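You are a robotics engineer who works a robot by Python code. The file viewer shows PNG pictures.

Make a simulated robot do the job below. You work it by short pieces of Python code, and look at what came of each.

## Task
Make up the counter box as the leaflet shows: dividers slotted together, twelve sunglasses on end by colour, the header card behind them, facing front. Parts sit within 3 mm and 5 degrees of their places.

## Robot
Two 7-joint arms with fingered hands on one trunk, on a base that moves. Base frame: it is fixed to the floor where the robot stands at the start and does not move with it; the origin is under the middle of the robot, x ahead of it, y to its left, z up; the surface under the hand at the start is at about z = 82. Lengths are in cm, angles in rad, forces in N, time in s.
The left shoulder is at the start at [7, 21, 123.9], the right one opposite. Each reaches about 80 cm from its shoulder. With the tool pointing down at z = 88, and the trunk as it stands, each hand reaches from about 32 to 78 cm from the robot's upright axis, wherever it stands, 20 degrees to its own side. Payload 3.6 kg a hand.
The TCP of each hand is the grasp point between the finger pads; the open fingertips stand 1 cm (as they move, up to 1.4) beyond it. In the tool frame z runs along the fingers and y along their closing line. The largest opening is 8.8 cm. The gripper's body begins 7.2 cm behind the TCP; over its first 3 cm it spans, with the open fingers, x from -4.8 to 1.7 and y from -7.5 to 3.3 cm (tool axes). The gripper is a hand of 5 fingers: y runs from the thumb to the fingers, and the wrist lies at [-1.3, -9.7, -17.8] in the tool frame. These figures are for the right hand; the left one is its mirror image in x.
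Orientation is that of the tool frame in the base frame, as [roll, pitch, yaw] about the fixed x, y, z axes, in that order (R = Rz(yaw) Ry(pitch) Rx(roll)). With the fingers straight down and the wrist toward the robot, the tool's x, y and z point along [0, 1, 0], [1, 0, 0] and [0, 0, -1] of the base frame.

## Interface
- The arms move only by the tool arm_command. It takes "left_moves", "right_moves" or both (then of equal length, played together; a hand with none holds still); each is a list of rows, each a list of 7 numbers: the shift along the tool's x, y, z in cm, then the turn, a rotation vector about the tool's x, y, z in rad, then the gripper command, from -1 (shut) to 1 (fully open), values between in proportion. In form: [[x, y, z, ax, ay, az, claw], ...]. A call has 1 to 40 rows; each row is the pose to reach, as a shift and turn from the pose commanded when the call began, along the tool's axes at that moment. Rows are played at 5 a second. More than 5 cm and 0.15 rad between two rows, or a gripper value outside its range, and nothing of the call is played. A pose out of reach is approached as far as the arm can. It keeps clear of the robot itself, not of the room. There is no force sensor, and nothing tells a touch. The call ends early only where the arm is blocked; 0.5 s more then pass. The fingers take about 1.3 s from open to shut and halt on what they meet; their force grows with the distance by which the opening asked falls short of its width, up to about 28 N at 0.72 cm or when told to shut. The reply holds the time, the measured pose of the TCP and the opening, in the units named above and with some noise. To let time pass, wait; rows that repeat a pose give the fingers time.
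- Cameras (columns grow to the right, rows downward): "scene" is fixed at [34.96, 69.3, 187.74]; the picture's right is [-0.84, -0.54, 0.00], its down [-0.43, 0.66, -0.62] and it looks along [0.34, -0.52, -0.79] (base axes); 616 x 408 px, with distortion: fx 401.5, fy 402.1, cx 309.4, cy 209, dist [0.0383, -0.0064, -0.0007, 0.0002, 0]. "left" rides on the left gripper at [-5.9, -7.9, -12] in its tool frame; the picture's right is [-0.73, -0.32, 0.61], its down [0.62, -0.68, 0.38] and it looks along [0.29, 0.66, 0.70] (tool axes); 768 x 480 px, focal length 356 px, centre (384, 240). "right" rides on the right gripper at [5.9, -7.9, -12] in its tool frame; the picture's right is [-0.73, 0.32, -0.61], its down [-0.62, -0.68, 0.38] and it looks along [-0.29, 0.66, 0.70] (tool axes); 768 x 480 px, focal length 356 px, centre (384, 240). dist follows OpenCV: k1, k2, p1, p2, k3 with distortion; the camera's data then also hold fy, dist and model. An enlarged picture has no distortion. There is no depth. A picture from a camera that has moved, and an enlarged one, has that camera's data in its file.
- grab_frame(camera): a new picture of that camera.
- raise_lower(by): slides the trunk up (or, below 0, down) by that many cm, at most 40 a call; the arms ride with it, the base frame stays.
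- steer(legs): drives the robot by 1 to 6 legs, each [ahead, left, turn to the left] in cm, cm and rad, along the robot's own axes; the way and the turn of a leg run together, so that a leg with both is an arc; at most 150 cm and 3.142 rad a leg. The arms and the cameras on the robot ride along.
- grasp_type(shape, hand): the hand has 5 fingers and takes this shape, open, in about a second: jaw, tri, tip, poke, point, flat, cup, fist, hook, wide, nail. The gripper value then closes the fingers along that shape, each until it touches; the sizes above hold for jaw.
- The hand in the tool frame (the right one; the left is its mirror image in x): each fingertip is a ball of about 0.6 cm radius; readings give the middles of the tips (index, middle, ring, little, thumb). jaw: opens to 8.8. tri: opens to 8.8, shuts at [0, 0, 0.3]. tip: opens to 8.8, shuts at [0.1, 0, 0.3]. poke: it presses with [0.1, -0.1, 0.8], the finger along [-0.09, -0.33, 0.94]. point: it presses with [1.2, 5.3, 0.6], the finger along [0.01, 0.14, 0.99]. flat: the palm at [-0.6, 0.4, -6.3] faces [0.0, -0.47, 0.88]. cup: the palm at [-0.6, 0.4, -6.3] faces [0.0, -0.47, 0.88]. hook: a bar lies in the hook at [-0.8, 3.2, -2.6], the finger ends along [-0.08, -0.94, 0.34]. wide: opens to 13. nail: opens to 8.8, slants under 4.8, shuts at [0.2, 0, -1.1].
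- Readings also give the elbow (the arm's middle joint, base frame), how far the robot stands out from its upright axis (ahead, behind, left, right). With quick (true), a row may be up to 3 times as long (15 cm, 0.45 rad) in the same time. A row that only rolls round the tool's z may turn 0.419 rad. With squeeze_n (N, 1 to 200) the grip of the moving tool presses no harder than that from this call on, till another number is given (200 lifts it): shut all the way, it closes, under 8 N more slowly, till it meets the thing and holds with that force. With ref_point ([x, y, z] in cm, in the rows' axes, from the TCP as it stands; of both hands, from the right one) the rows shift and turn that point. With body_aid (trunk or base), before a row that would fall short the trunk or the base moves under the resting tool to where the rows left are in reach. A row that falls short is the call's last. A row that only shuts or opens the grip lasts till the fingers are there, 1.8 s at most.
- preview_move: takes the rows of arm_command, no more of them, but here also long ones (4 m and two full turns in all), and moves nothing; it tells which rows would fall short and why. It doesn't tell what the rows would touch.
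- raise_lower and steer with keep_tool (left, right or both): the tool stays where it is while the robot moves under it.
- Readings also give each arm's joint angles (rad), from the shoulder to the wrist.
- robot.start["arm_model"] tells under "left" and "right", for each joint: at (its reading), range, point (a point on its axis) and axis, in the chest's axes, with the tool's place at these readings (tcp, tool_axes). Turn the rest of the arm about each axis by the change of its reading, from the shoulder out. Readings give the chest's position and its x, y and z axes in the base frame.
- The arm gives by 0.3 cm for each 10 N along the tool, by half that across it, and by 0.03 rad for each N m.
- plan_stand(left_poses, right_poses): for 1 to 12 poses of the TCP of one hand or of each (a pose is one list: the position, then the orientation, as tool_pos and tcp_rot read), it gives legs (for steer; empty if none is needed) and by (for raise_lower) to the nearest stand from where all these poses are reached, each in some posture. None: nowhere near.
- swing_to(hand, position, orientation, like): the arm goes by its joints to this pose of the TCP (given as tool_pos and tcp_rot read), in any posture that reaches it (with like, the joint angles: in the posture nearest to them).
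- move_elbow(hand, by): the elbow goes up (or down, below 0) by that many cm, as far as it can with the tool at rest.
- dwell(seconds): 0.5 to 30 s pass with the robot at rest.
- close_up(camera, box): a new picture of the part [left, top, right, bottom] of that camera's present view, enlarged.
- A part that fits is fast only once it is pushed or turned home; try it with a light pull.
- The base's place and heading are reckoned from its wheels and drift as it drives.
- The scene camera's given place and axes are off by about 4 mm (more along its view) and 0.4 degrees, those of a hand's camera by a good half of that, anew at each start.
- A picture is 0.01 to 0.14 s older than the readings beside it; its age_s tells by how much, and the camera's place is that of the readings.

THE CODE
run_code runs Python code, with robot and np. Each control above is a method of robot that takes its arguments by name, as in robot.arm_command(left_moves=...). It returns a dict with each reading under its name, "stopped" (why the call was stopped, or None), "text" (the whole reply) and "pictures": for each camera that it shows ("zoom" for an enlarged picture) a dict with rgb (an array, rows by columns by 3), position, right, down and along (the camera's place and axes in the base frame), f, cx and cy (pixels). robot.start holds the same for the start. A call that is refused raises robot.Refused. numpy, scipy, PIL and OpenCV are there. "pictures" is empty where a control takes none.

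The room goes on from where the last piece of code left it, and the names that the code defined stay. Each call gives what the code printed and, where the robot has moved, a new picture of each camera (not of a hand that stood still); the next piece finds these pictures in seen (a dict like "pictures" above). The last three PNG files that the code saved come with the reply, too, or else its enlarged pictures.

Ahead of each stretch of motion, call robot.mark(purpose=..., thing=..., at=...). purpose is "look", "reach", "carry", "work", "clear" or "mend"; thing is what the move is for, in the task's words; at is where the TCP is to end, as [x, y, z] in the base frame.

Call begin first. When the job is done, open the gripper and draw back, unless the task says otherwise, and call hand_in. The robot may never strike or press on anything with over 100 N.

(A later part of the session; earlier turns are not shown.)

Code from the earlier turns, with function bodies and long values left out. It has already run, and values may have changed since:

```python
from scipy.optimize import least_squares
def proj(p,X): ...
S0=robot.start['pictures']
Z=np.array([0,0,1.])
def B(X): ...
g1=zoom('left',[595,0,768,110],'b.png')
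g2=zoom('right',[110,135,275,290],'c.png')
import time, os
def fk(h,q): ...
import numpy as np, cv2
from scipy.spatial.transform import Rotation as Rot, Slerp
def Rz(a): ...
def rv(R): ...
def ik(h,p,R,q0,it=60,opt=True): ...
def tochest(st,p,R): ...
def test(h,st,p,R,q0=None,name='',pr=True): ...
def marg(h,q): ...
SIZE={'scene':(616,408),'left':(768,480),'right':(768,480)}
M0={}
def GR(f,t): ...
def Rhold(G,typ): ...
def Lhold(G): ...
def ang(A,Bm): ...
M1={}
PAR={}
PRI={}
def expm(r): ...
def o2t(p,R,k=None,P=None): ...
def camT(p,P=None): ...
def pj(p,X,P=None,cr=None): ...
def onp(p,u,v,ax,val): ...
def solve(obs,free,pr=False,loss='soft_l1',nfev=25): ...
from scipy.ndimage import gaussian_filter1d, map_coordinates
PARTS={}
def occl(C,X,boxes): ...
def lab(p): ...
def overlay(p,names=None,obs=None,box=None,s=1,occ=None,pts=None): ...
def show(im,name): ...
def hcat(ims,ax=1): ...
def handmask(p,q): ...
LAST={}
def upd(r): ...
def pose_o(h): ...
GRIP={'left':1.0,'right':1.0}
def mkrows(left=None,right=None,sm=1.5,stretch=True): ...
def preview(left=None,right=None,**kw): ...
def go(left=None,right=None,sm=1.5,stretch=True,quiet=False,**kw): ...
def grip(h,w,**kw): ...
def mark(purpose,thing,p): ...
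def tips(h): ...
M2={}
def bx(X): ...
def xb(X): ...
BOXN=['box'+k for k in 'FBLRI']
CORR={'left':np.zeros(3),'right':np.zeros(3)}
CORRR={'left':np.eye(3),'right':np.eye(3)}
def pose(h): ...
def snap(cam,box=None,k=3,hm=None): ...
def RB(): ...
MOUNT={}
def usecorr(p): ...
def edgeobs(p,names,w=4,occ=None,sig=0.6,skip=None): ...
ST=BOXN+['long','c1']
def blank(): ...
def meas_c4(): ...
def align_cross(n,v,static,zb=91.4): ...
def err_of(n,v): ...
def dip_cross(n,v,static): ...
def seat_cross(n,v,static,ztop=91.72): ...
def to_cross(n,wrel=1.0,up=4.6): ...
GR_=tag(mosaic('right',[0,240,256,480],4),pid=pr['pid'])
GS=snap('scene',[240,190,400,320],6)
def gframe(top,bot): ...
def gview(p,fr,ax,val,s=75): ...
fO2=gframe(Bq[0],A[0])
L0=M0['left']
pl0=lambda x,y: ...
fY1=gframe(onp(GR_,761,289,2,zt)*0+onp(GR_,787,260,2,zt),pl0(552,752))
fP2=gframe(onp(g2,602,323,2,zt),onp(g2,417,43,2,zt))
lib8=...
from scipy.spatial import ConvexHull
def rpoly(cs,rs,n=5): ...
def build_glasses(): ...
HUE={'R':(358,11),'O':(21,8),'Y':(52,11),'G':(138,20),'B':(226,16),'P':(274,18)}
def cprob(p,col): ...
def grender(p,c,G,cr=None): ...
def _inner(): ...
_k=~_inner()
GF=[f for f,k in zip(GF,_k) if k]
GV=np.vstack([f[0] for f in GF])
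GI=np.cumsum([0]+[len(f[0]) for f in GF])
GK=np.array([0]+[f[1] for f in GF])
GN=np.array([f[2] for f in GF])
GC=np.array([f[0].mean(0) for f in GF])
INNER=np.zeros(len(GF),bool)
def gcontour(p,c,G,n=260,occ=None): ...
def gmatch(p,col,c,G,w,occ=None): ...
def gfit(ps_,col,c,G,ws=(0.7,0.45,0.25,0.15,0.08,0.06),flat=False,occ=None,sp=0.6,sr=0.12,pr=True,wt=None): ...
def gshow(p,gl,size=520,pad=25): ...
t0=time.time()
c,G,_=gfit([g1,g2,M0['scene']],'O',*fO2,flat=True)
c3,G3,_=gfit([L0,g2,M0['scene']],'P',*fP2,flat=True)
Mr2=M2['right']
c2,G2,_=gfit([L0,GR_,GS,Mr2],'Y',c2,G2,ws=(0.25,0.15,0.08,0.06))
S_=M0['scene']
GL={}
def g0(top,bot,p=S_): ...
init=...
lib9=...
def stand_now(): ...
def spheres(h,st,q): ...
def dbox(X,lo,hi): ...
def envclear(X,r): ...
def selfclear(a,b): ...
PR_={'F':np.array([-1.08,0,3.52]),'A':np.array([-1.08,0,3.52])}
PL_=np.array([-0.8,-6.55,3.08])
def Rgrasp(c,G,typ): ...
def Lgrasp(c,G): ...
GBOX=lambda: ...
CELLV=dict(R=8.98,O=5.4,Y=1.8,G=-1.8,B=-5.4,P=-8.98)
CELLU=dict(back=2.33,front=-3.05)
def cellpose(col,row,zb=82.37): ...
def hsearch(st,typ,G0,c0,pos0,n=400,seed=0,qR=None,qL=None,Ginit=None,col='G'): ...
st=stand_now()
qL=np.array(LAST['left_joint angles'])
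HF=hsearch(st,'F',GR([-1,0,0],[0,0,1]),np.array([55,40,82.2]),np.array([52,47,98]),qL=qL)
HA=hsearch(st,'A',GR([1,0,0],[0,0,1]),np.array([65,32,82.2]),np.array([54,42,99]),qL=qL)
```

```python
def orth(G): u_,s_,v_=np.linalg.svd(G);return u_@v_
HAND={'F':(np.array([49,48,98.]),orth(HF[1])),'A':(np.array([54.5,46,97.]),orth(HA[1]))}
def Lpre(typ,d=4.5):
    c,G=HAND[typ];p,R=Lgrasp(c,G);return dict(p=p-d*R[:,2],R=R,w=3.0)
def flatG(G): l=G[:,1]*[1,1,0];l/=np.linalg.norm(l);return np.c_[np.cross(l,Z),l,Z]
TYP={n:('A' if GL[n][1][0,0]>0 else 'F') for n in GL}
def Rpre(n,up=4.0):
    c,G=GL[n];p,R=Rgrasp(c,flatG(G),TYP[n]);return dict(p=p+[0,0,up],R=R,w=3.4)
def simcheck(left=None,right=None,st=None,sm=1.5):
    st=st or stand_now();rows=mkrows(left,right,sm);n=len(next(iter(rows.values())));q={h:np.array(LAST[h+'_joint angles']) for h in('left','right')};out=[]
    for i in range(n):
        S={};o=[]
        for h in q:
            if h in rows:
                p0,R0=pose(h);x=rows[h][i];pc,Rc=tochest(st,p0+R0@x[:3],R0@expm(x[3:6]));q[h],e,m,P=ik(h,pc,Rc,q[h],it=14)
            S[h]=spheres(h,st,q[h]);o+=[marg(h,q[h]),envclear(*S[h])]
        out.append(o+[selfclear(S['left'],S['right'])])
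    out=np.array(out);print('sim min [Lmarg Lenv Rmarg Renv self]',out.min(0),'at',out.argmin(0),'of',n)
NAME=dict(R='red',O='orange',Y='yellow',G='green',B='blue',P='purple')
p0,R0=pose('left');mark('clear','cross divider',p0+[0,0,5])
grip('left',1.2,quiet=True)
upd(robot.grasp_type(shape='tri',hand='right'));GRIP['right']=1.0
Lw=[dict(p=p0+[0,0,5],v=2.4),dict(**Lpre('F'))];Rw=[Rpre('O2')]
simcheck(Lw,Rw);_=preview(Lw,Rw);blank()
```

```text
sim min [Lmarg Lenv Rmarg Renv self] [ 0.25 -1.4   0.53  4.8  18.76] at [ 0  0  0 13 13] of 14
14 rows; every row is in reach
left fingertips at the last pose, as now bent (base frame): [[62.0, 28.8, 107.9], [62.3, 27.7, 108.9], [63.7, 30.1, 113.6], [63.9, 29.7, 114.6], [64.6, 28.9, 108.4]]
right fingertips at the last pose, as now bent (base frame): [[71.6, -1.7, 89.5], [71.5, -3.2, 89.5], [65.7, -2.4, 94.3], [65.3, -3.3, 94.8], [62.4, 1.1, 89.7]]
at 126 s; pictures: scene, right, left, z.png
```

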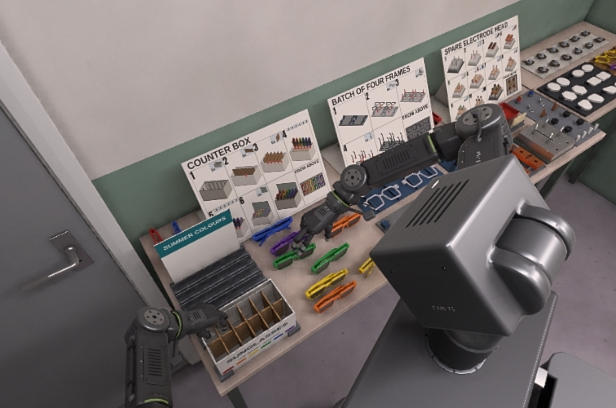

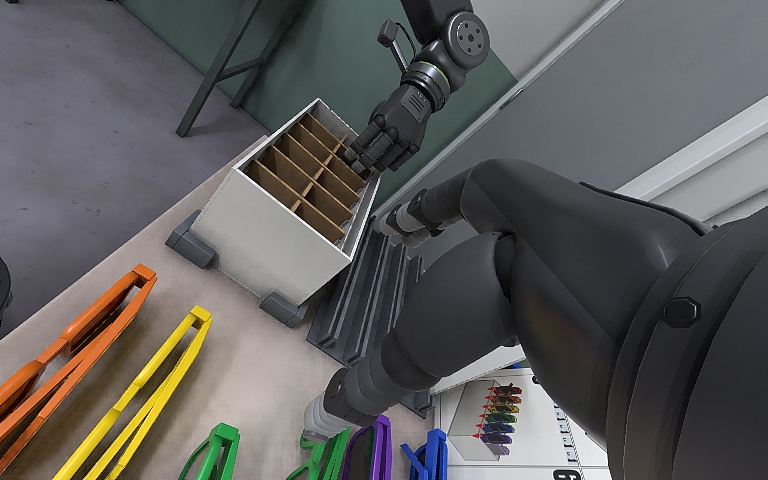

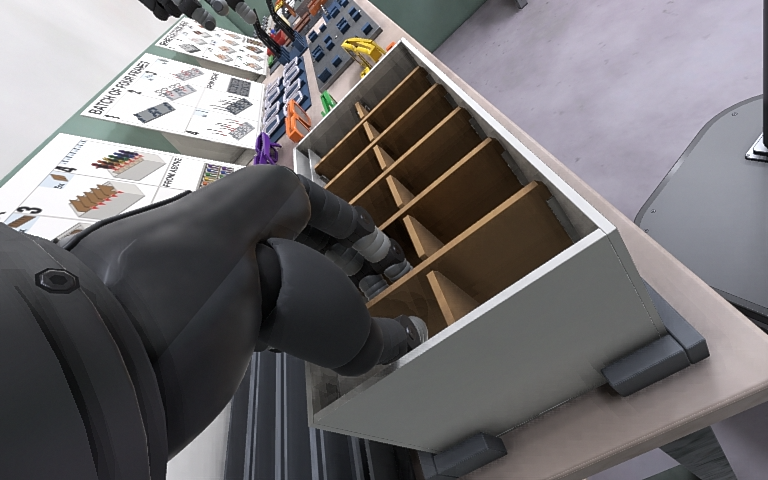

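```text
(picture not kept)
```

```python
mark('reach','orange sunglasses',Rw[0]['p']-[0,0,4])
r=go(Lw,Rw)
def gbox(p_cam,c,G,pad=25):
    # base-resolution box around the glasses for that camera
    h=p_cam
    if h=='scene':
        p=S0['scene'];q=proj(p,B(GV@G.T+c))
    else:
        pp,R=pose(h);C=pp+R@MOUNT[h][0];Y=(GV@G.T+c-C)@(R@MOUNT[h][1]);Y[:,2]=np.maximum(Y[:,2],2);q=Y[:,:2]/Y[:,2:]*356.1+[384,240]
    W,H=SIZE[h];lo=np.clip(q.min(0)-pad,0,[W-40,H-40]);hi=np.clip(q.max(0)+pad,lo+40,[W,H]);return [*lo,*hi]
def gsnap(cam,c,G,k=2):
    b=gbox(cam,c,G,25 if cam!='scene' else 8);W,H=SIZE[cam]
    k=min(6,W/(b[2]-b[0]),H/(b[3]-b[1])) if k is None else k
    p=snap(cam,b,k)
    if cam!='scene': usecorr(p)
    return p
def look_table(n):
    c,G=GL[n];CORR['right'][:]=0;CORRR['right']=np.eye(3)
    p=gsnap('right',c,G,2);p['hm']='half'
    c1,G1,q=gfit([p],n[0],c,G,sp=0.3,sr=0.05);print(n,c1,'f',G1[:,0].round(3).tolist(),'t',G1[:,2].round(3).tolist())
    GL[n]=(c1,G1);return p
p=look_table('O2');show(gshow(p,[GL['O2']],800),'a.png')
```

```text
t 130.1
left [ 47.13  51.94 108.67] y [-0.791, -0.612, 0.013] z [0.37, -0.495, -0.786] w 2.82 q [1.086, 0.14, -1.299, 1.517, 1.824, -1.196, -1.934]
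right [61.86 26.1  89.84] y [0.999, 0.036, -0.002] z [-0.002, 0.001, -1.0] w 3.18 q [0.89, 1.396, -1.705, 1.74, 0.269, -0.578, 1.634]
gfit [('right', '248/260', 0.029)] moved [-0.04, -0.07, -0.17] [-0.5, 0.1, -0.4] sd [0.02, 0.01, 0.04] [0.5, 0.2, 0.2]
O2 [60.66 26.05 82.12] f [-0.999, -0.029, -0.015] t [-0.016, 0.001, 1.0]
at 130 s; pictures: scene, right, left, a.png
```

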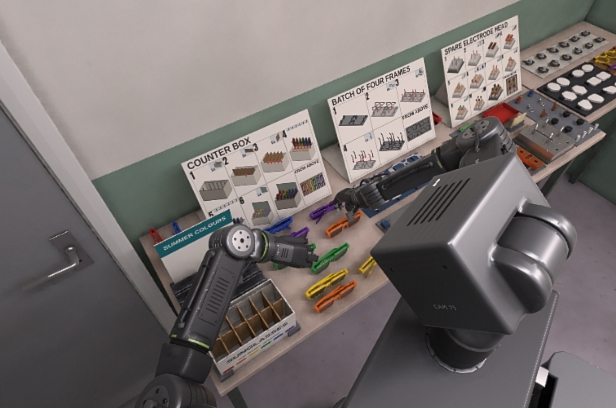

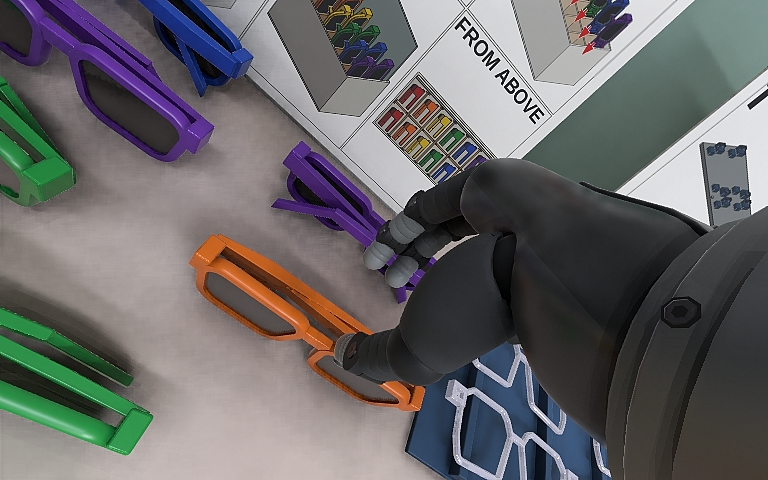

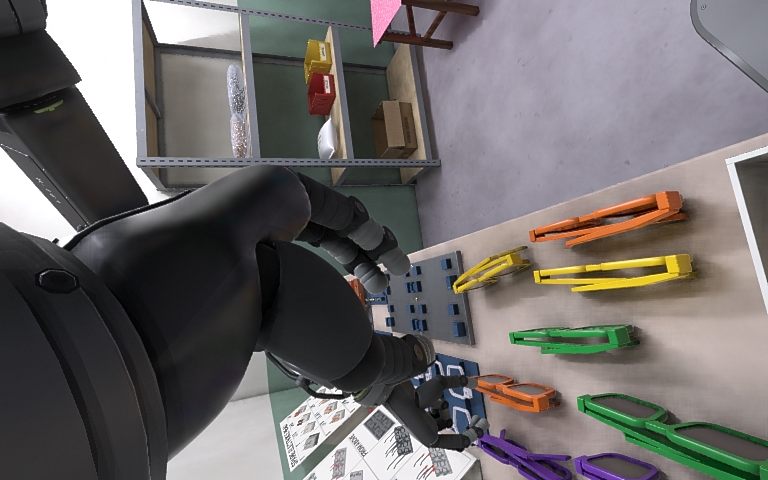

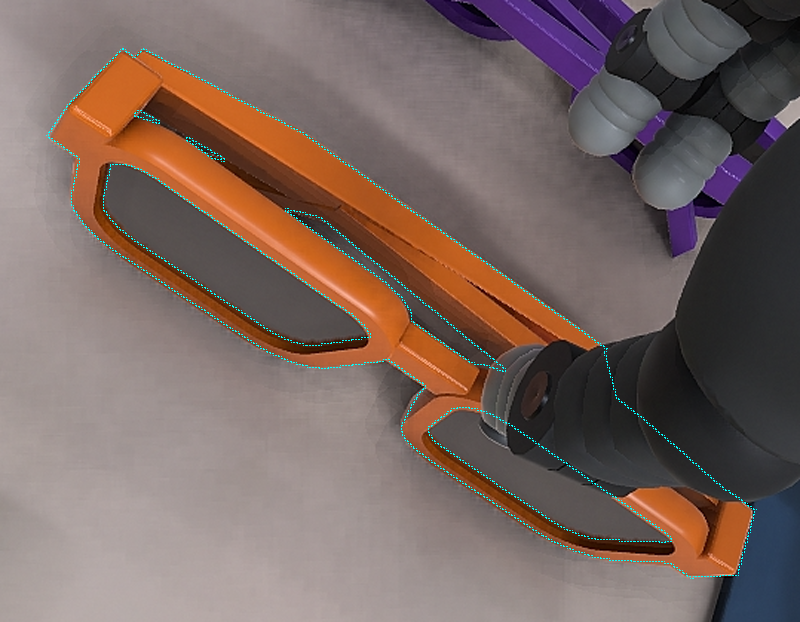

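```python
def Rdown(n):
    c,G=GL[n];p,R=Rgrasp(c,flatG(G),TYP[n]);p0,_=pose('right')
    return [dict(p=[p[0],p[1],p[2]+2.2],R=R,v=1.4),dict(p=p,v=1.1)]
def gtips(h,c,G): return ((tips(h)-c)@G)[[0,1,4]]
GH={}
def ghold(h,c,G): p,R=pose(h);GH[h]=(R.T@(c-p),R.T@G)
def gpred(h): p,R=pose(h);return p+R@GH[h][0],R@GH[h][1]
n='O2'
r=go(right=Rdown(n),sm=1.2);print(gtips('right',*GL[n]))
r=grip('right',0,squeeze_n=8)
p=gsnap('right',*GL[n],2);p['hm']='half';c,G,_=gfit([p],n[0],*GL[n],sp=0.3,sr=0.05);ghold('right',c,G);print(gtips('right',c,G));show(gshow(p,[(c,G)],700),'a.png')
```

```text
t 131.5
left [ 47.13  51.94 108.66] y [-0.791, -0.612, 0.013] z [0.371, -0.496, -0.785] w 2.82 q [1.086, 0.14, -1.299, 1.517, 1.824, -1.196, -1.932]
right [61.95 25.94 85.54] y [1.0, 0.028, 0.006] z [0.006, -0.004, -1.0] w 3.24 q [0.789, 1.297, -1.686, 1.607, 0.129, -0.539, 1.778]
[[-3.65 -0.52  2.97]
 [-3.49  0.99  3.12]
 [ 1.05  0.12  3.18]]
t 132.8
left [ 47.14  51.93 108.66] y [-0.792, -0.611, 0.013] z [0.37, -0.496, -0.786] w 2.82 q [1.086, 0.14, -1.299, 1.517, 1.824, -1.196, -1.934]
right [61.93 25.94 85.52] y [1.0, 0.028, 0.005] z [0.005, -0.004, -1.0] w 1.71 q [0.787, 1.297, -1.686, 1.607, 0.129, -0.541, 1.778]
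gfit [('right', '241/260', 0.027)] moved [-0.04, 0.01, -0.07] [0.1, 1.9, -0.2] sd [0.02, 0.01, 0.03] [0.3, 0.2, 0.2]
[[-2.49 -0.52  3.07]
 [-2.64  0.82  3.21]
 [ 0.58  0.15  3.21]]
at 133 s; pictures: scene, right, a.png
```

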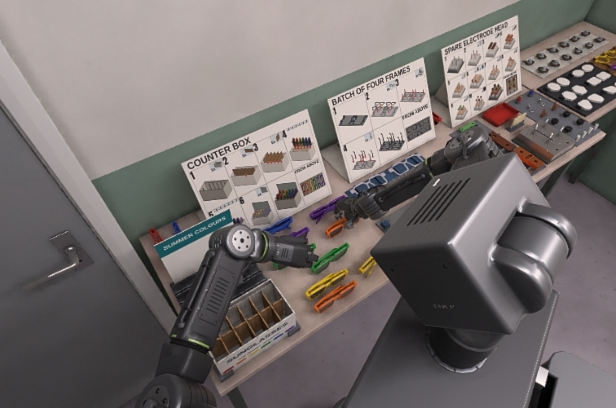

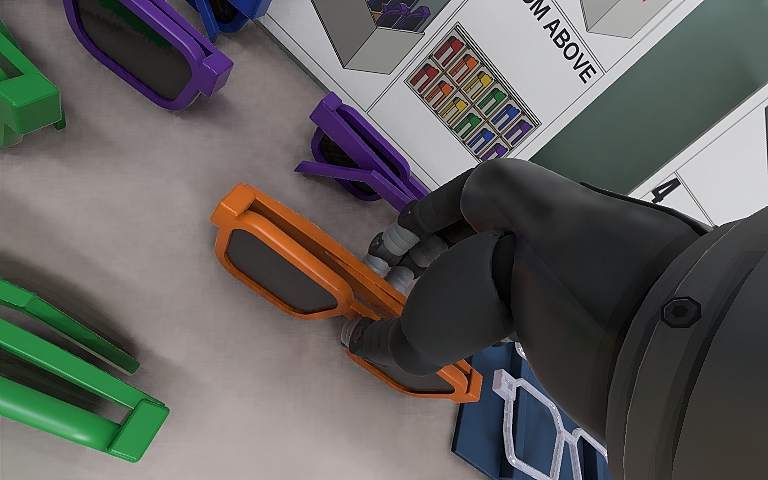

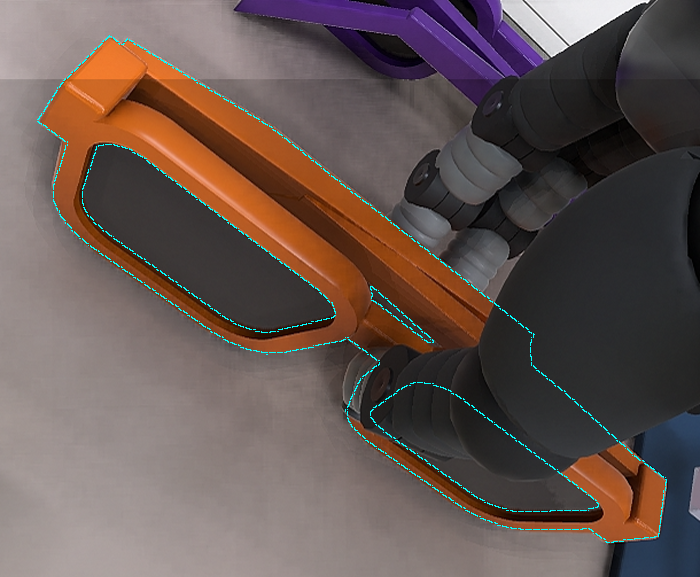

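```python
def ghand(h,c,G): R=G@GH[h][1].T;return dict(p=c-R@GH[h][0],R=R)
def Rlift(typ,up=5.5):
    p0,R0=pose('right');return [dict(p=p0+[0,0,up],v=2.6),ghand('right',*HAND[typ])]
Rw=Rlift('F');simcheck(right=Rw)
mark('carry','orange sunglasses',Rw[-1]['p'])
r=go(right=Rw)
def look_hand(col,h,cams=('right','left'),sp=0.4,sr=0.1,ws=(0.7,0.45,0.25,0.15,0.08,0.06)):
    c,G=gpred(h);P_={}
    for cam in cams: P_[cam]=gsnap(cam,c,G,2);P_[cam]['hm']='half' if LAST[cam+'_width']>1.0 else 'shut'
    c,G=gpred(h);out={}
    c,G,_=gfit([P_[h]],col,c,G,sp=sp,sr=sr,ws=ws);out[h]=(c,G)
    for cam in cams:
        if cam!=h: c2,G2,_=gfit([P_[cam]],col,c,G,sp=0.3,sr=0.015,ws=ws);out[cam]=(c2,G2)
    show(hcat([gshow(P_[cam],[out[cam]],560) for cam in cams]),'a.png');return out,P_
o,P_=look_hand('O','right');ghold('right',*o['right']);print(gtips('right',*o['right']),gtips('left',*o['left']),sep='\n')
```

```text
sim min [Lmarg Lenv Rmarg Renv self] [ 0.22 14.73  0.57  1.42 11.37] at [ 0  0  9  0 11] of 12
t 135.9
left [ 47.13  51.92 108.67] y [-0.792, -0.611, 0.013] z [0.37, -0.496, -0.786] w 2.82 q [1.087, 0.14, -1.297, 1.518, 1.824, -1.197, -1.93]
right [51.38 46.49 99.91] y [0.802, 0.597, 0.001] z [-0.469, 0.631, -0.617] w 1.56 q [0.609, 1.36, -1.281, 1.838, 2.756, -0.408, -0.707]
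gfit [('right', '229/260', 0.028)] moved [-0.1, -0.03, -0.01] [-0.9, 0.4, 0.0] sd [0.01, 0.03, 0.02] [0.4, 0.1, 0.2]
gfit [('left', '135/260', 0.054)] moved [0.45, 0.21, 0.43] [0.1, -0.5, -0.7] sd [0.02, 0.06, 0.05] [0.2, 0.2, 0.4]
[[-2.43 -0.61  3.14]
 [-2.58  0.86  3.28]
 [ 0.43  0.14  3.17]]
[[  1.58 -10.29   2.57]
 [  1.54 -10.41   4.13]
 [ -2.59 -10.41   3.38]]
at 136 s; pictures: scene, right, a.png
```

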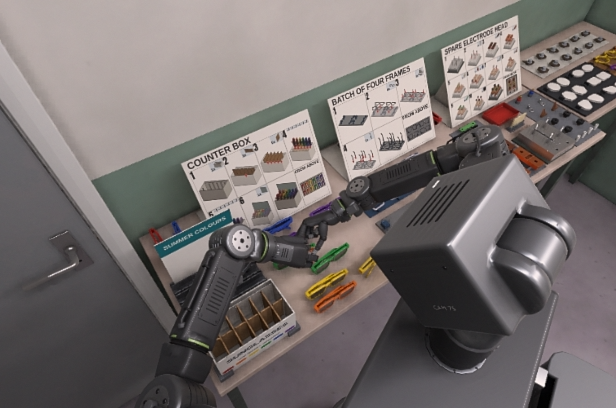

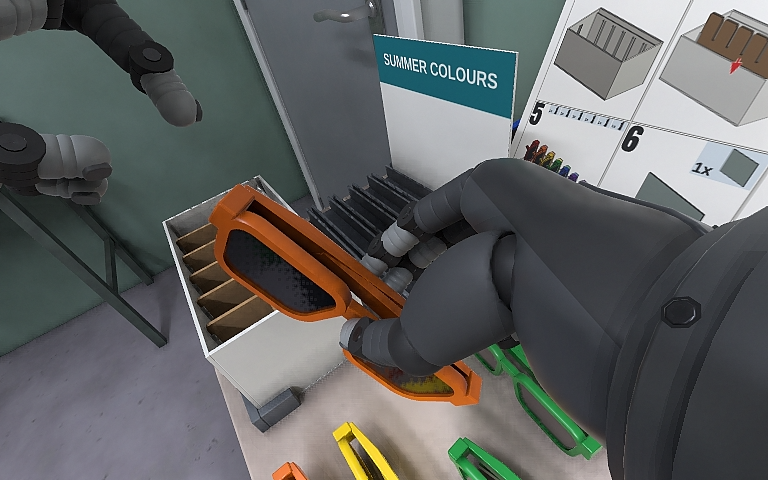

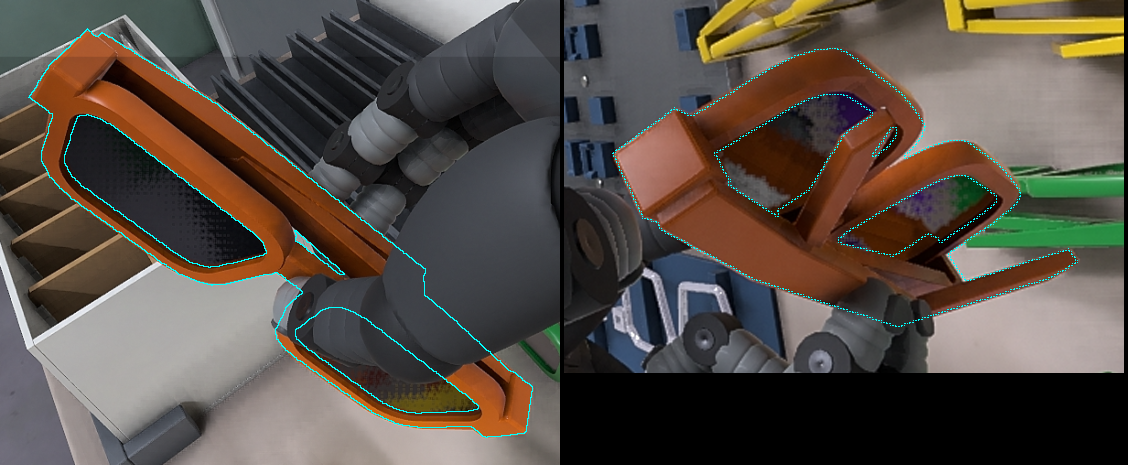

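```python
pz=snap('right',[40,40,260,220],3);usecorr(pz)
cr_,cl_=o['right'],o['left']
tl=tips('left')[[0,1,4]];tl2=(tl-cl_[0])@cl_[1]@cr_[1].T+cr_[0]
im=pz['rgb'].copy()
for X,colr in((tl,(255,0,0)),(tl2,(0,255,0))):
    for x in X:
        q=pj(pz,x)[0];d=np.linalg.norm(x-camT(pz)[0]);cv2.circle(im,tuple(int(a) for a in q),int(0.6/d*pz['f']*1.15),colr,1);cv2.circle(im,tuple(int(a) for a in q),2,colr,-1)
show(im,'a.png');print(CORR,[np.degrees(rv(CORRR[h])) for h in CORRR])
ps=snap('scene',[255,215,345,285],6);show(gshow(ps,[cr_],600),'b.png')
```

```text
{'left': array([0.11, 0.19, 0.13]), 'right': array([-0.58,  0.38, -0.08])} [array([-0.17, -0.55,  0.09]), array([0.59, 0.43, 0.14])]
at 136 s; pictures: a.png, b.png
```

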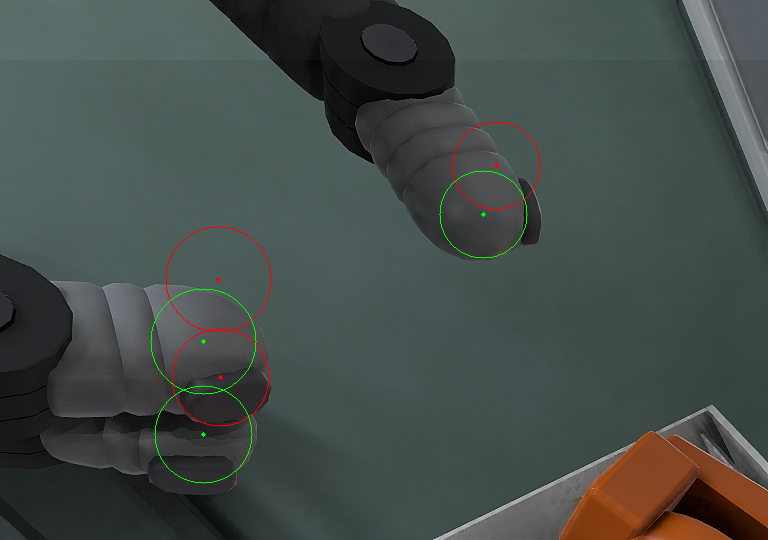

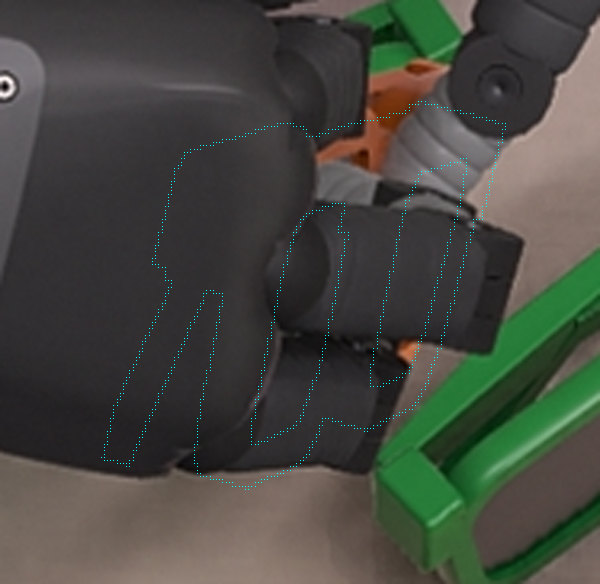

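```python
MLOG={'left':[],'right':[]}
def mlog(p):
    h=p['cam'];po,Ro=pose_o(h);v=np.r_[Ro.T@(p['position']-po),rv(MOUNT[h][1].T@Ro.T@p['Rm'])]
    if not MLOG[h] or np.abs(MLOG[h][-1]-v).max()>1e-6: MLOG[h].append(v)
def seed(p):
    h=p['cam']
    if h=='scene':return p
    mlog(p);P=dict(PAR);P[p['pid']]=np.zeros(6);P['he_'+h]=np.zeros(6);C0_,R0=camT(p,P);pp,R=pose(h)
    C1=pp+R@MOUNT[h][0];R1=R@MOUNT[h][1];PAR[p['pid']]=np.r_[R0.T@(C1-C0_),rv(R0.T@R1)];return p
for p in (pz,P_['left'],P_['right']): mlog(p)
print({h:np.array(v).round(3).tolist() for h,v in MLOG.items()})
for h in('left','right'):
    p=r['pictures'].get(h)
    if p is not None: po,Ro=pose_o(h);print(h,Ro.T@(p['position']-po))
for h in CORR: CORR[h][:]=0;CORRR[h]=np.eye(3)
o,P_=look_hand('O','right');ghold('right',*o['right']);print(gtips('right',*o['right']),gtips('left',*o['left']),sep='\n');print(CORR)
```

```text
{'left': [[-5.888, -7.972, -12.026, -0.002, -0.003, 0.003]], 'right': [[5.93, -7.927, -11.902, 0.002, -0.003, 0.002]]}
gfit [('right', '220/260', 0.029)] moved [-0.0, -0.02, 0.01] [0.1, -0.0, -0.0] sd [0.01, 0.03, 0.02] [0.4, 0.1, 0.2]
gfit [('left', '132/260', 0.043)] moved [-0.24, 0.24, 0.13] [0.5, 0.3, -1.1] sd [0.02, 0.06, 0.05] [0.2, 0.2, 0.4]
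[[-2.45 -0.61  3.12]
 [-2.6   0.86  3.26]
 [ 0.41  0.14  3.15]]
[[  1.54 -10.36   2.57]
 [  1.49 -10.48   4.13]
 [ -2.64 -10.49   3.35]]
{'left': array([-0.,  0.,  0.]), 'right': array([ 0.,  0., -0.])}
at 136 s; pictures: a.png
```

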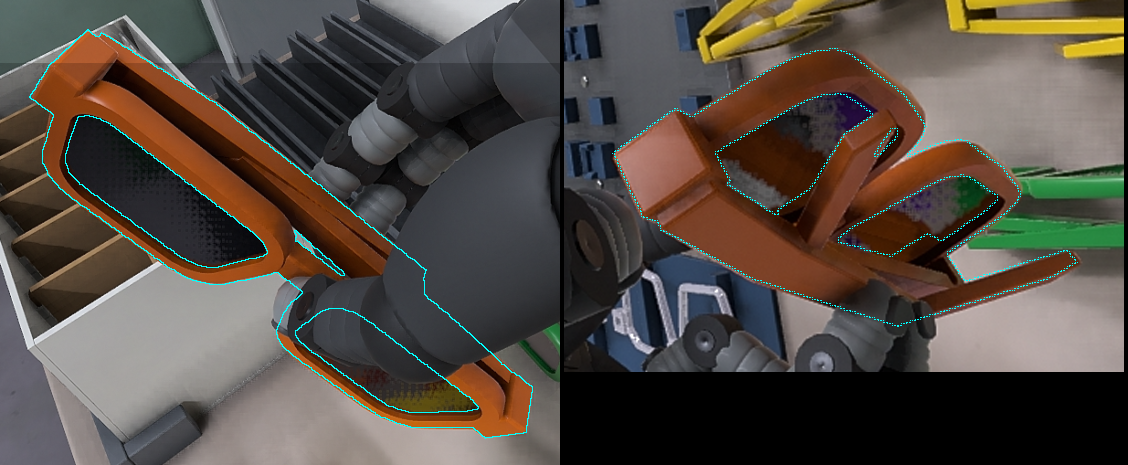

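```python
def Ltake(c,G):
    p,R=Lgrasp(c,G);return [dict(p=p-2.0*R[:,2],R=R,v=1.4,a=0.05),dict(p=p,v=1.0)]
cl,Gl=o['left']
mark('reach','orange sunglasses',Lgrasp(cl,Gl)[0])
r=go(Ltake(cl,Gl),sm=1.2);print(gtips('left',cl,Gl))
r=grip('left',0,squeeze_n=8)
ghold('left',cl,Gl)
o,P_=look_hand('O','right',sp=0.3,sr=0.05,ws=(0.45,0.25,0.15,0.08,0.06));ghold('left',*o['left']);print(gtips('right',*o['right']),gtips('left',*o['left']),sep='\n')
```

```text
t 137.4
left [ 48.64  49.99 105.12] y [-0.805, -0.593, 0.023] z [0.349, -0.504, -0.79] w 2.82 q [1.056, 0.045, -1.333, 1.342, 1.829, -1.192, -2.053]
right [51.75 46.37 99.98] y [0.802, 0.598, 0.003] z [-0.468, 0.632, -0.618] w 1.56 q [0.607, 1.356, -1.281, 1.834, 2.758, -0.407, -0.709]
[[ 1.26 -6.2   2.25]
 [ 1.23 -6.31  3.81]
 [-2.91 -6.26  3.08]]
t 139.1
left [ 48.64  50.04 105.12] y [-0.803, -0.595, 0.023] z [0.35, -0.503, -0.79] w 1.06 q [1.056, 0.045, -1.333, 1.342, 1.827, -1.192, -2.053]
right [51.69 46.41 99.91] y [0.802, 0.598, 0.003] z [-0.468, 0.632, -0.618] w 1.45 q [0.607, 1.356, -1.281, 1.834, 2.758, -0.407, -0.709]
gfit [('right', '215/260', 0.027)] moved [0.02, 0.03, -0.04] [0.1, 0.2, -1.0] sd [0.01, 0.03, 0.02] [0.4, 0.1, 0.2]
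gfit [('left', '120/260', 0.037)] moved [-0.22, 0.28, 0.22] [-0.2, 1.0, -0.9] sd [0.01, 0.06, 0.05] [0.3, 0.2, 0.4]
[[-2.42 -0.66  3.14]
 [-2.64  0.86  3.18]
 [ 0.43  0.13  3.21]]
[[ 0.48 -6.08  2.47]
 [ 0.51 -6.22  3.87]
 [-2.05 -6.26  3.08]]
at 139 s; pictures: scene, left, a.png
```

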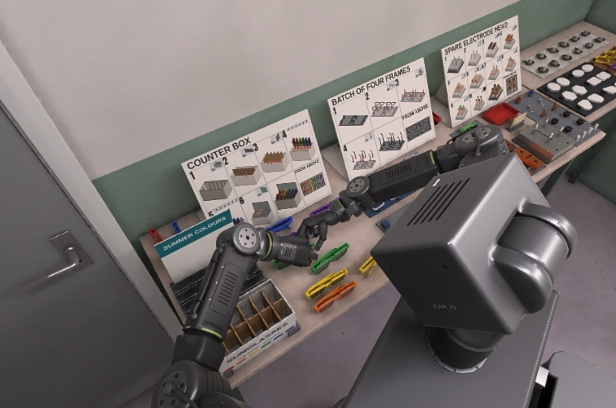

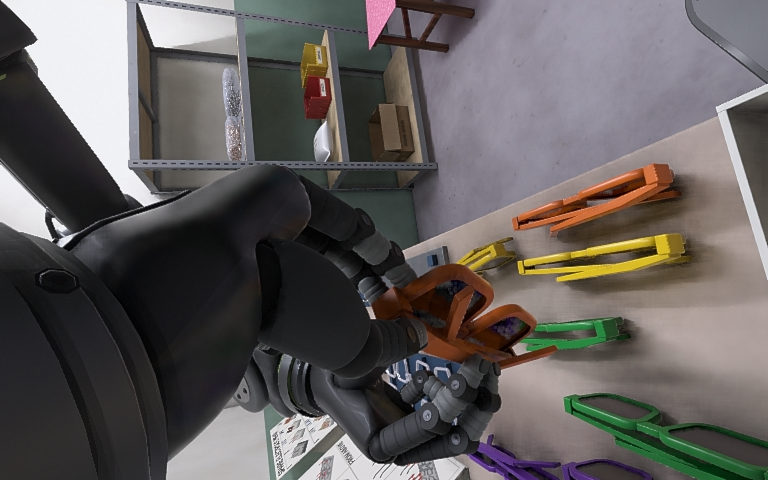

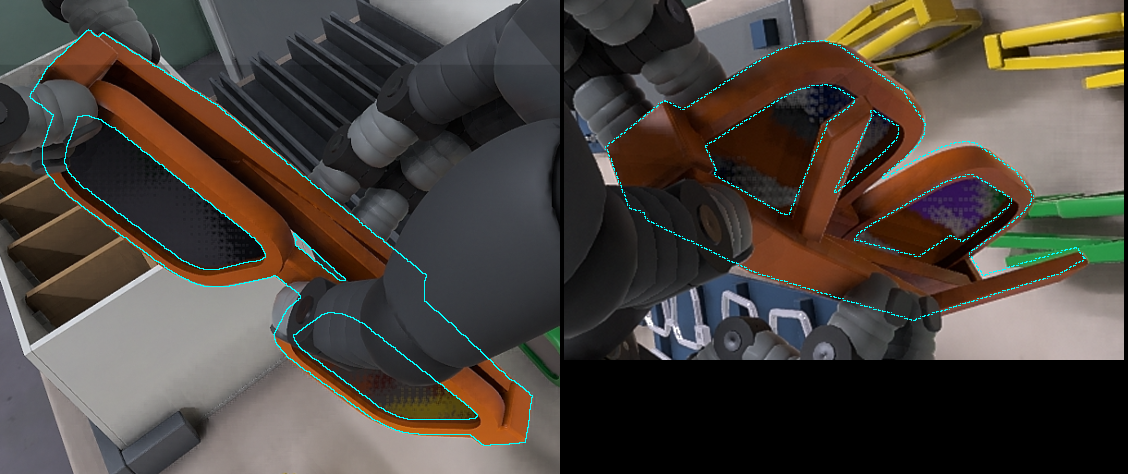

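```python
mark('clear','orange sunglasses',pose('right')[0]-4*pose('right')[1][:,2])
r=grip('right',3.7)
o,P_=look_hand('O','left',sp=0.3,sr=0.05,ws=(0.45,0.25,0.15,0.08,0.06));ghold('left',*o['left']);print(gtips('right',*o['right']),gtips('left',*o['left']),sep='\n')
def simcheck(left=None,right=None,st=None,sm=1.5,holder=None,stretch=True,skip=0):
    st=st or stand_now();rows=mkrows(left,right,sm,stretch);n=len(next(iter(rows.values())));q={h:np.array(LAST[h+'_joint angles']) for h in('left','right')};out=[]
    for i in range(n):
        S={};o=[];PP={}
        for h in q:
            p0,R0=pose(h);PP[h]=(p0,R0)
            if h in rows:
                x=rows[h][i];PP[h]=(p0+R0@x[:3],R0@expm(x[3:6]));pc,Rc=tochest(st,*PP[h]);q[h],e,m,P=ik(h,pc,Rc,q[h],it=14)
            S[h]=spheres(h,st,q[h]);o+=[marg(h,q[h]),envclear(*S[h])]
        o.append(selfclear(S['left'],S['right']))
        if holder:
            oh='left' if holder=='right' else 'right';p,R=PP[holder];X=(GV[::7]@GH[holder][1].T+GH[holder][0])@R.T+p
            so=S[oh];so=(np.vstack([so[0],np.array(LAST[oh+'_fingertips'])[[0,1,4]]@PP[oh][1].T+PP[oh][0]]),np.r_[so[1],.6,.6,.6])
            o+=[selfclear((X,np.zeros(len(X))),so),min(dbox(X,[42,56.5,82],[54,78.7,92.55]).min(),dbox(X,[39,-200,0],[95,81.6,86.4]).min())]
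        out.append(o)
    out=np.array(out)[skip:];print('sim min [Lmarg Lenv Rmarg Renv self g-hand g-env]',out.min(0),'at',out.argmin(0)+skip,'of',n);return out
def Lto(col,row,zb=93.3):
    c0,G0=gpred('left');c1,G1=cellpose(col,row,zb);Gm=Slerp([0,1],Rot.from_matrix([G0,G1]))(0.8).as_matrix()
    cm=np.array([c1[0]-(0.8 if row=='front' else 0),min(c1[1]-4,54.5),c1[2]+0.8])
    return [dict(wait=1.2),dict(**ghand('left',cm,Gm)),dict(**ghand('left',c1,G1),v=3.6)]
def Rnext(n,wait=3):
    p0,R0=pose('right');w=[dict(p=p0-4.5*R0[:,2],v=2.6)]
    if n: t=Rpre(n);w+=[dict(p=t['p']+[2,-4,8],R=Slerp([0,1],Rot.from_matrix([R0,t['R']]))(0.75).as_matrix(),v=3),dict(**t,v=2.6)]
    return w
Lw=Lto('O','back');Rw=Rnext('Y1');out=simcheck(Lw,Rw,holder='left');print(out[:,4:].T.round(1))
```

```text
t 141.0
left [ 48.64  50.05 105.13] y [-0.805, -0.593, 0.023] z [0.349, -0.504, -0.79] w 1.07 q [1.056, 0.045, -1.333, 1.342, 1.827, -1.192, -2.053]
right [51.69 46.4  99.91] y [0.802, 0.598, 0.003] z [-0.468, 0.632, -0.618] w 3.57 q [0.607, 1.356, -1.281, 1.834, 2.758, -0.407, -0.709]
gfit [('left', '116/260', 0.041)] moved [-0.07, 0.05, -0.01] [0.8, 0.3, -0.5] sd [0.01, 0.06, 0.05] [0.3, 0.3, 0.5]
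gfit [('right', '217/260', 0.028)] moved [0.23, -0.31, -0.23] [-0.0, -0.7, 1.4] sd [0.01, 0.03, 0.02] [0.4, 0.1, 0.2]
[[-3.62 -0.64  3.18]
 [-3.75  0.89  3.29]
 [ 1.25  0.15  3.24]]
[[ 0.46 -6.03  2.46]
 [ 0.48 -6.2   3.86]
 [-2.07 -6.23  3.05]]
sim min [Lmarg Lenv Rmarg Renv self g-hand g-env] [ 0.28 11.32  0.09  4.68  8.39  0.74  0.75] at [14  0 14 14  0  0 14] of 15
[[ 8.4  9.2 10.2 10.7 10.8 11.2 11.3 11.3 11.7 13.3 15.1 16.8 18.7 20.6 21.3]
 [ 0.7  2.2  3.9  4.1  4.8  6.3  8.1 10.  12.3 15.7 17.7 18.9 20.3 21.7 22.2]
 [ 7.3  7.3  7.3  7.3  6.   4.8  3.7  2.9  2.4  1.6  1.4  1.2  1.   0.8  0.8]]
at 141 s; pictures: scene, right, a.png
```

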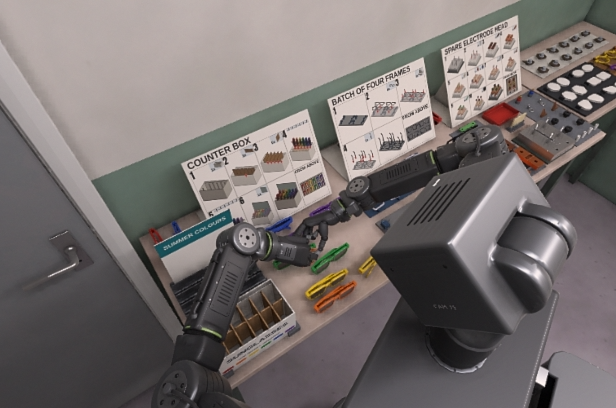

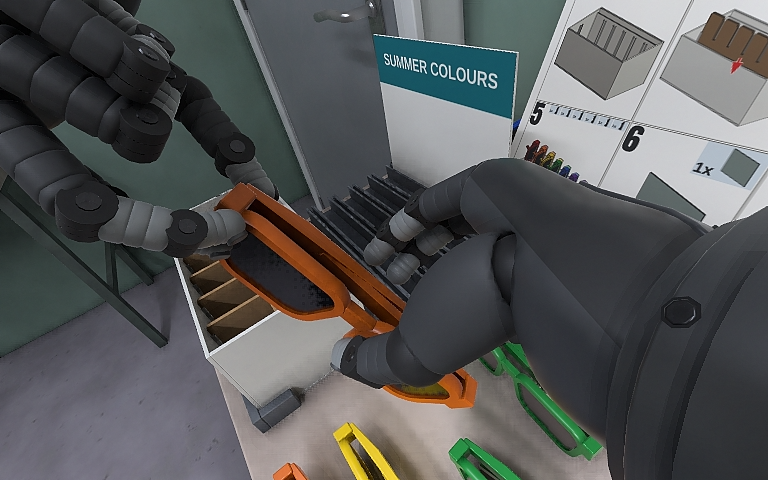

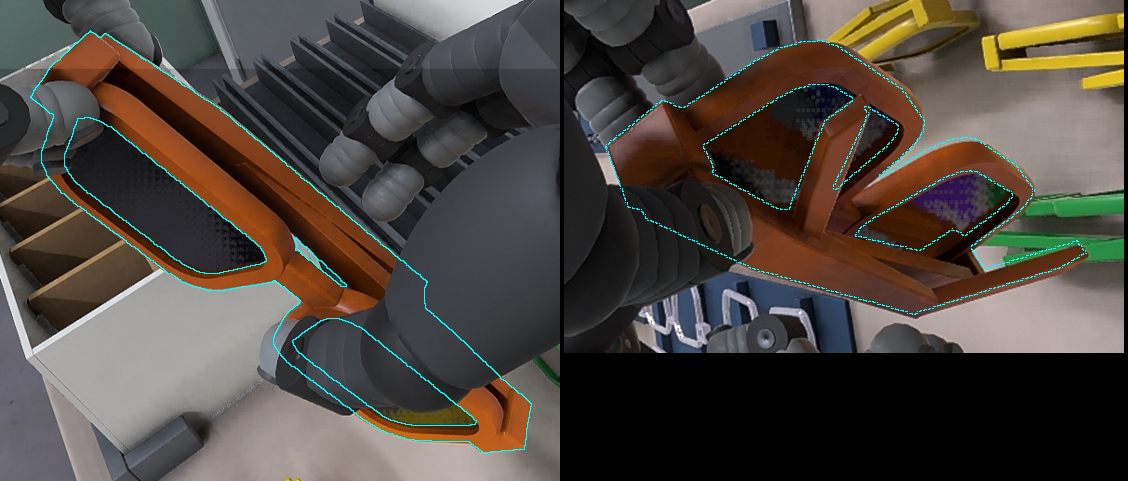

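```python
def Lto(col,row,zb=93.4):
    c0,G0=gpred('left');c1,G1=cellpose(col,row,zb);Gm=Slerp([0,1],Rot.from_matrix([G0,G1]))(0.8).as_matrix()
    cm=np.array([c1[0]-(0.8 if row=='front' else 0),min(c1[1]-4,54.5),c1[2]+1.3])
    return [dict(wait=1.2),dict(**ghand('left',cm,Gm)),dict(**ghand('left',c1,G1),v=3.6)]
Lw=Lto('O','back');pv=preview(Lw,Rw)
if 'every row is in reach' in pv['text']:
    mark('carry','orange sunglasses',ghand('left',*cellpose('O','back'))['p'])
    r=go(Lw,Rw)
def inbox_report(c,G):
    V_=bx(GV@G.T+c);lo=V_[V_[:,2]<V_[:,2].min()+5];cen=bx(c+G@[-1.165,0,2.035]);e=np.degrees(rv(RB().T@G@GBOX().T@RB()))
    print('centre',cen,'low part u %.2f..%.2f v %.2f..%.2f zmin %.2f'%(lo[:,0].min(),lo[:,0].max(),lo[:,1].min(),lo[:,1].max(),V_[:,2].min()),'rot',e.round(1));return cen,e
INB={}
def gocc(): # rough blocks for the pairs already in the box
    return [(G,c+G@[-1.1,0,2.05],np.array([1.2,7.0,2.05])) for c,G in INB.values()]
def look_box(col,scene=True,ws=(0.45,0.25,0.15,0.08,0.06),box=[330,200,768,480]):
    pl=snap('left',box,2.5);pl['hm']='half';P=[pl]
    if scene: ps=snap('scene',[185,250,308,385],5);P.append(ps)
    c,G=gpred('left');PARTS['held']=lambda P_,c=c,G=G:(G,c+G@[-1.15,0,2.05],np.array([1.35,7.1,2.2]))
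    for k,(R_,c_,h_) in enumerate(gocc()): PARTS['g%d'%k]=lambda P_,a=(R_,c_,h_):a
    occ=ST+['held']+['g%d'%k for k in range(len(INB))];PRI['box']=(PAR['box'].copy(),np.array([.05,.05,.003]))
    for w in (12,6,3,2.5):
        Es=[o for p in P for o in edgeobs(p,BOXN+(ST[5:] if w<4 and p is pl else []),w if p is pl else max(2,w/4),occ=occ,sig=max(.6,w/5),skip=lambda n,ax,s1,s2:not n.startswith('box') and (ax==2 or s2<0))]
        for o_ in Es:
            pass
        Es=[o_ if o_[2].info[0].startswith('box') else o_[:4]+(o_[4]*3,) for o_ in Es]
        rr=solve(Es,[pl['pid']]+(['box'] if scene else []))
    usecorr(pl);print('box edges',[sum(o_[1] is p for o_ in Es) for p in P],'rms %.2f'%np.sqrt(np.mean(rr**2)),'corr',CORR['left'],PAR['box'].round(3).tolist())
    c,G=gpred('left');ob=[PARTS[n_](PAR) for n_ in ST]+gocc()
    c,G,_=gfit(P,col,c,G,ws=ws,sp=0.15,sr=0.03,occ=ob);ghold('left',c,G);inbox_report(c,G)
    ims=[overlay(pl,ST,Es,s=0.55,occ=occ),gshow(pl,[(c,G)],420)]+([gshow(ps,[(c,G)],420,60)] if scene else [])
    show(hcat(ims),'a.png');return P
P=look_box('O')
```

```text
15 rows; every row is in reach
left fingertips at the last pose, as now bent (base frame): [[74.2, 45.4, 106.4], [75.6, 44.9, 106.6], [77.2, 45.8, 112.4], [78.1, 45.4, 112.9], [75.7, 47.5, 106.6]]
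right fingertips at the last pose, as now bent (base frame): [[63.3, 19.8, 89.4], [62.7, 18.4, 89.5], [59.4, 18.4, 94.5], [58.9, 17.5, 95.1], [58.4, 21.1, 89.5]]
t 144.7
left [ 51.37  72.48 106.9 ] y [0.023, -0.999, -0.024] z [0.019, 0.024, -1.0] w 1.07 q [1.299, 0.421, -1.435, 1.375, 1.864, -1.216, -1.124]
right [47.98 42.69 89.92] y [1.0, 0.007, -0.001] z [-0.001, -0.001, -1.0] w 3.29 q [0.55, 1.103, -1.471, 2.192, 0.019, -1.325, 1.84]
box edges [24, 12] rms 0.52 corr [-0.01  0.03  0.06] [47.967, 67.612, 0.013]
gfit [('left', '117/260', 0.031), ('scene', '172/260', 0.056)] moved [0.22, -0.01, -0.19] [0.9, -1.4, 0.2] sd [0.01, 0.01, 0.02] [0.1, 0.1, 0.2]
centre [  2.67   5.34 100.27] low part u 0.71..4.88 v 4.19..6.57 zmin 93.26 rot [ 0.7 -1.9  0.1]
at 145 s; pictures: scene, right, left, a.png
```

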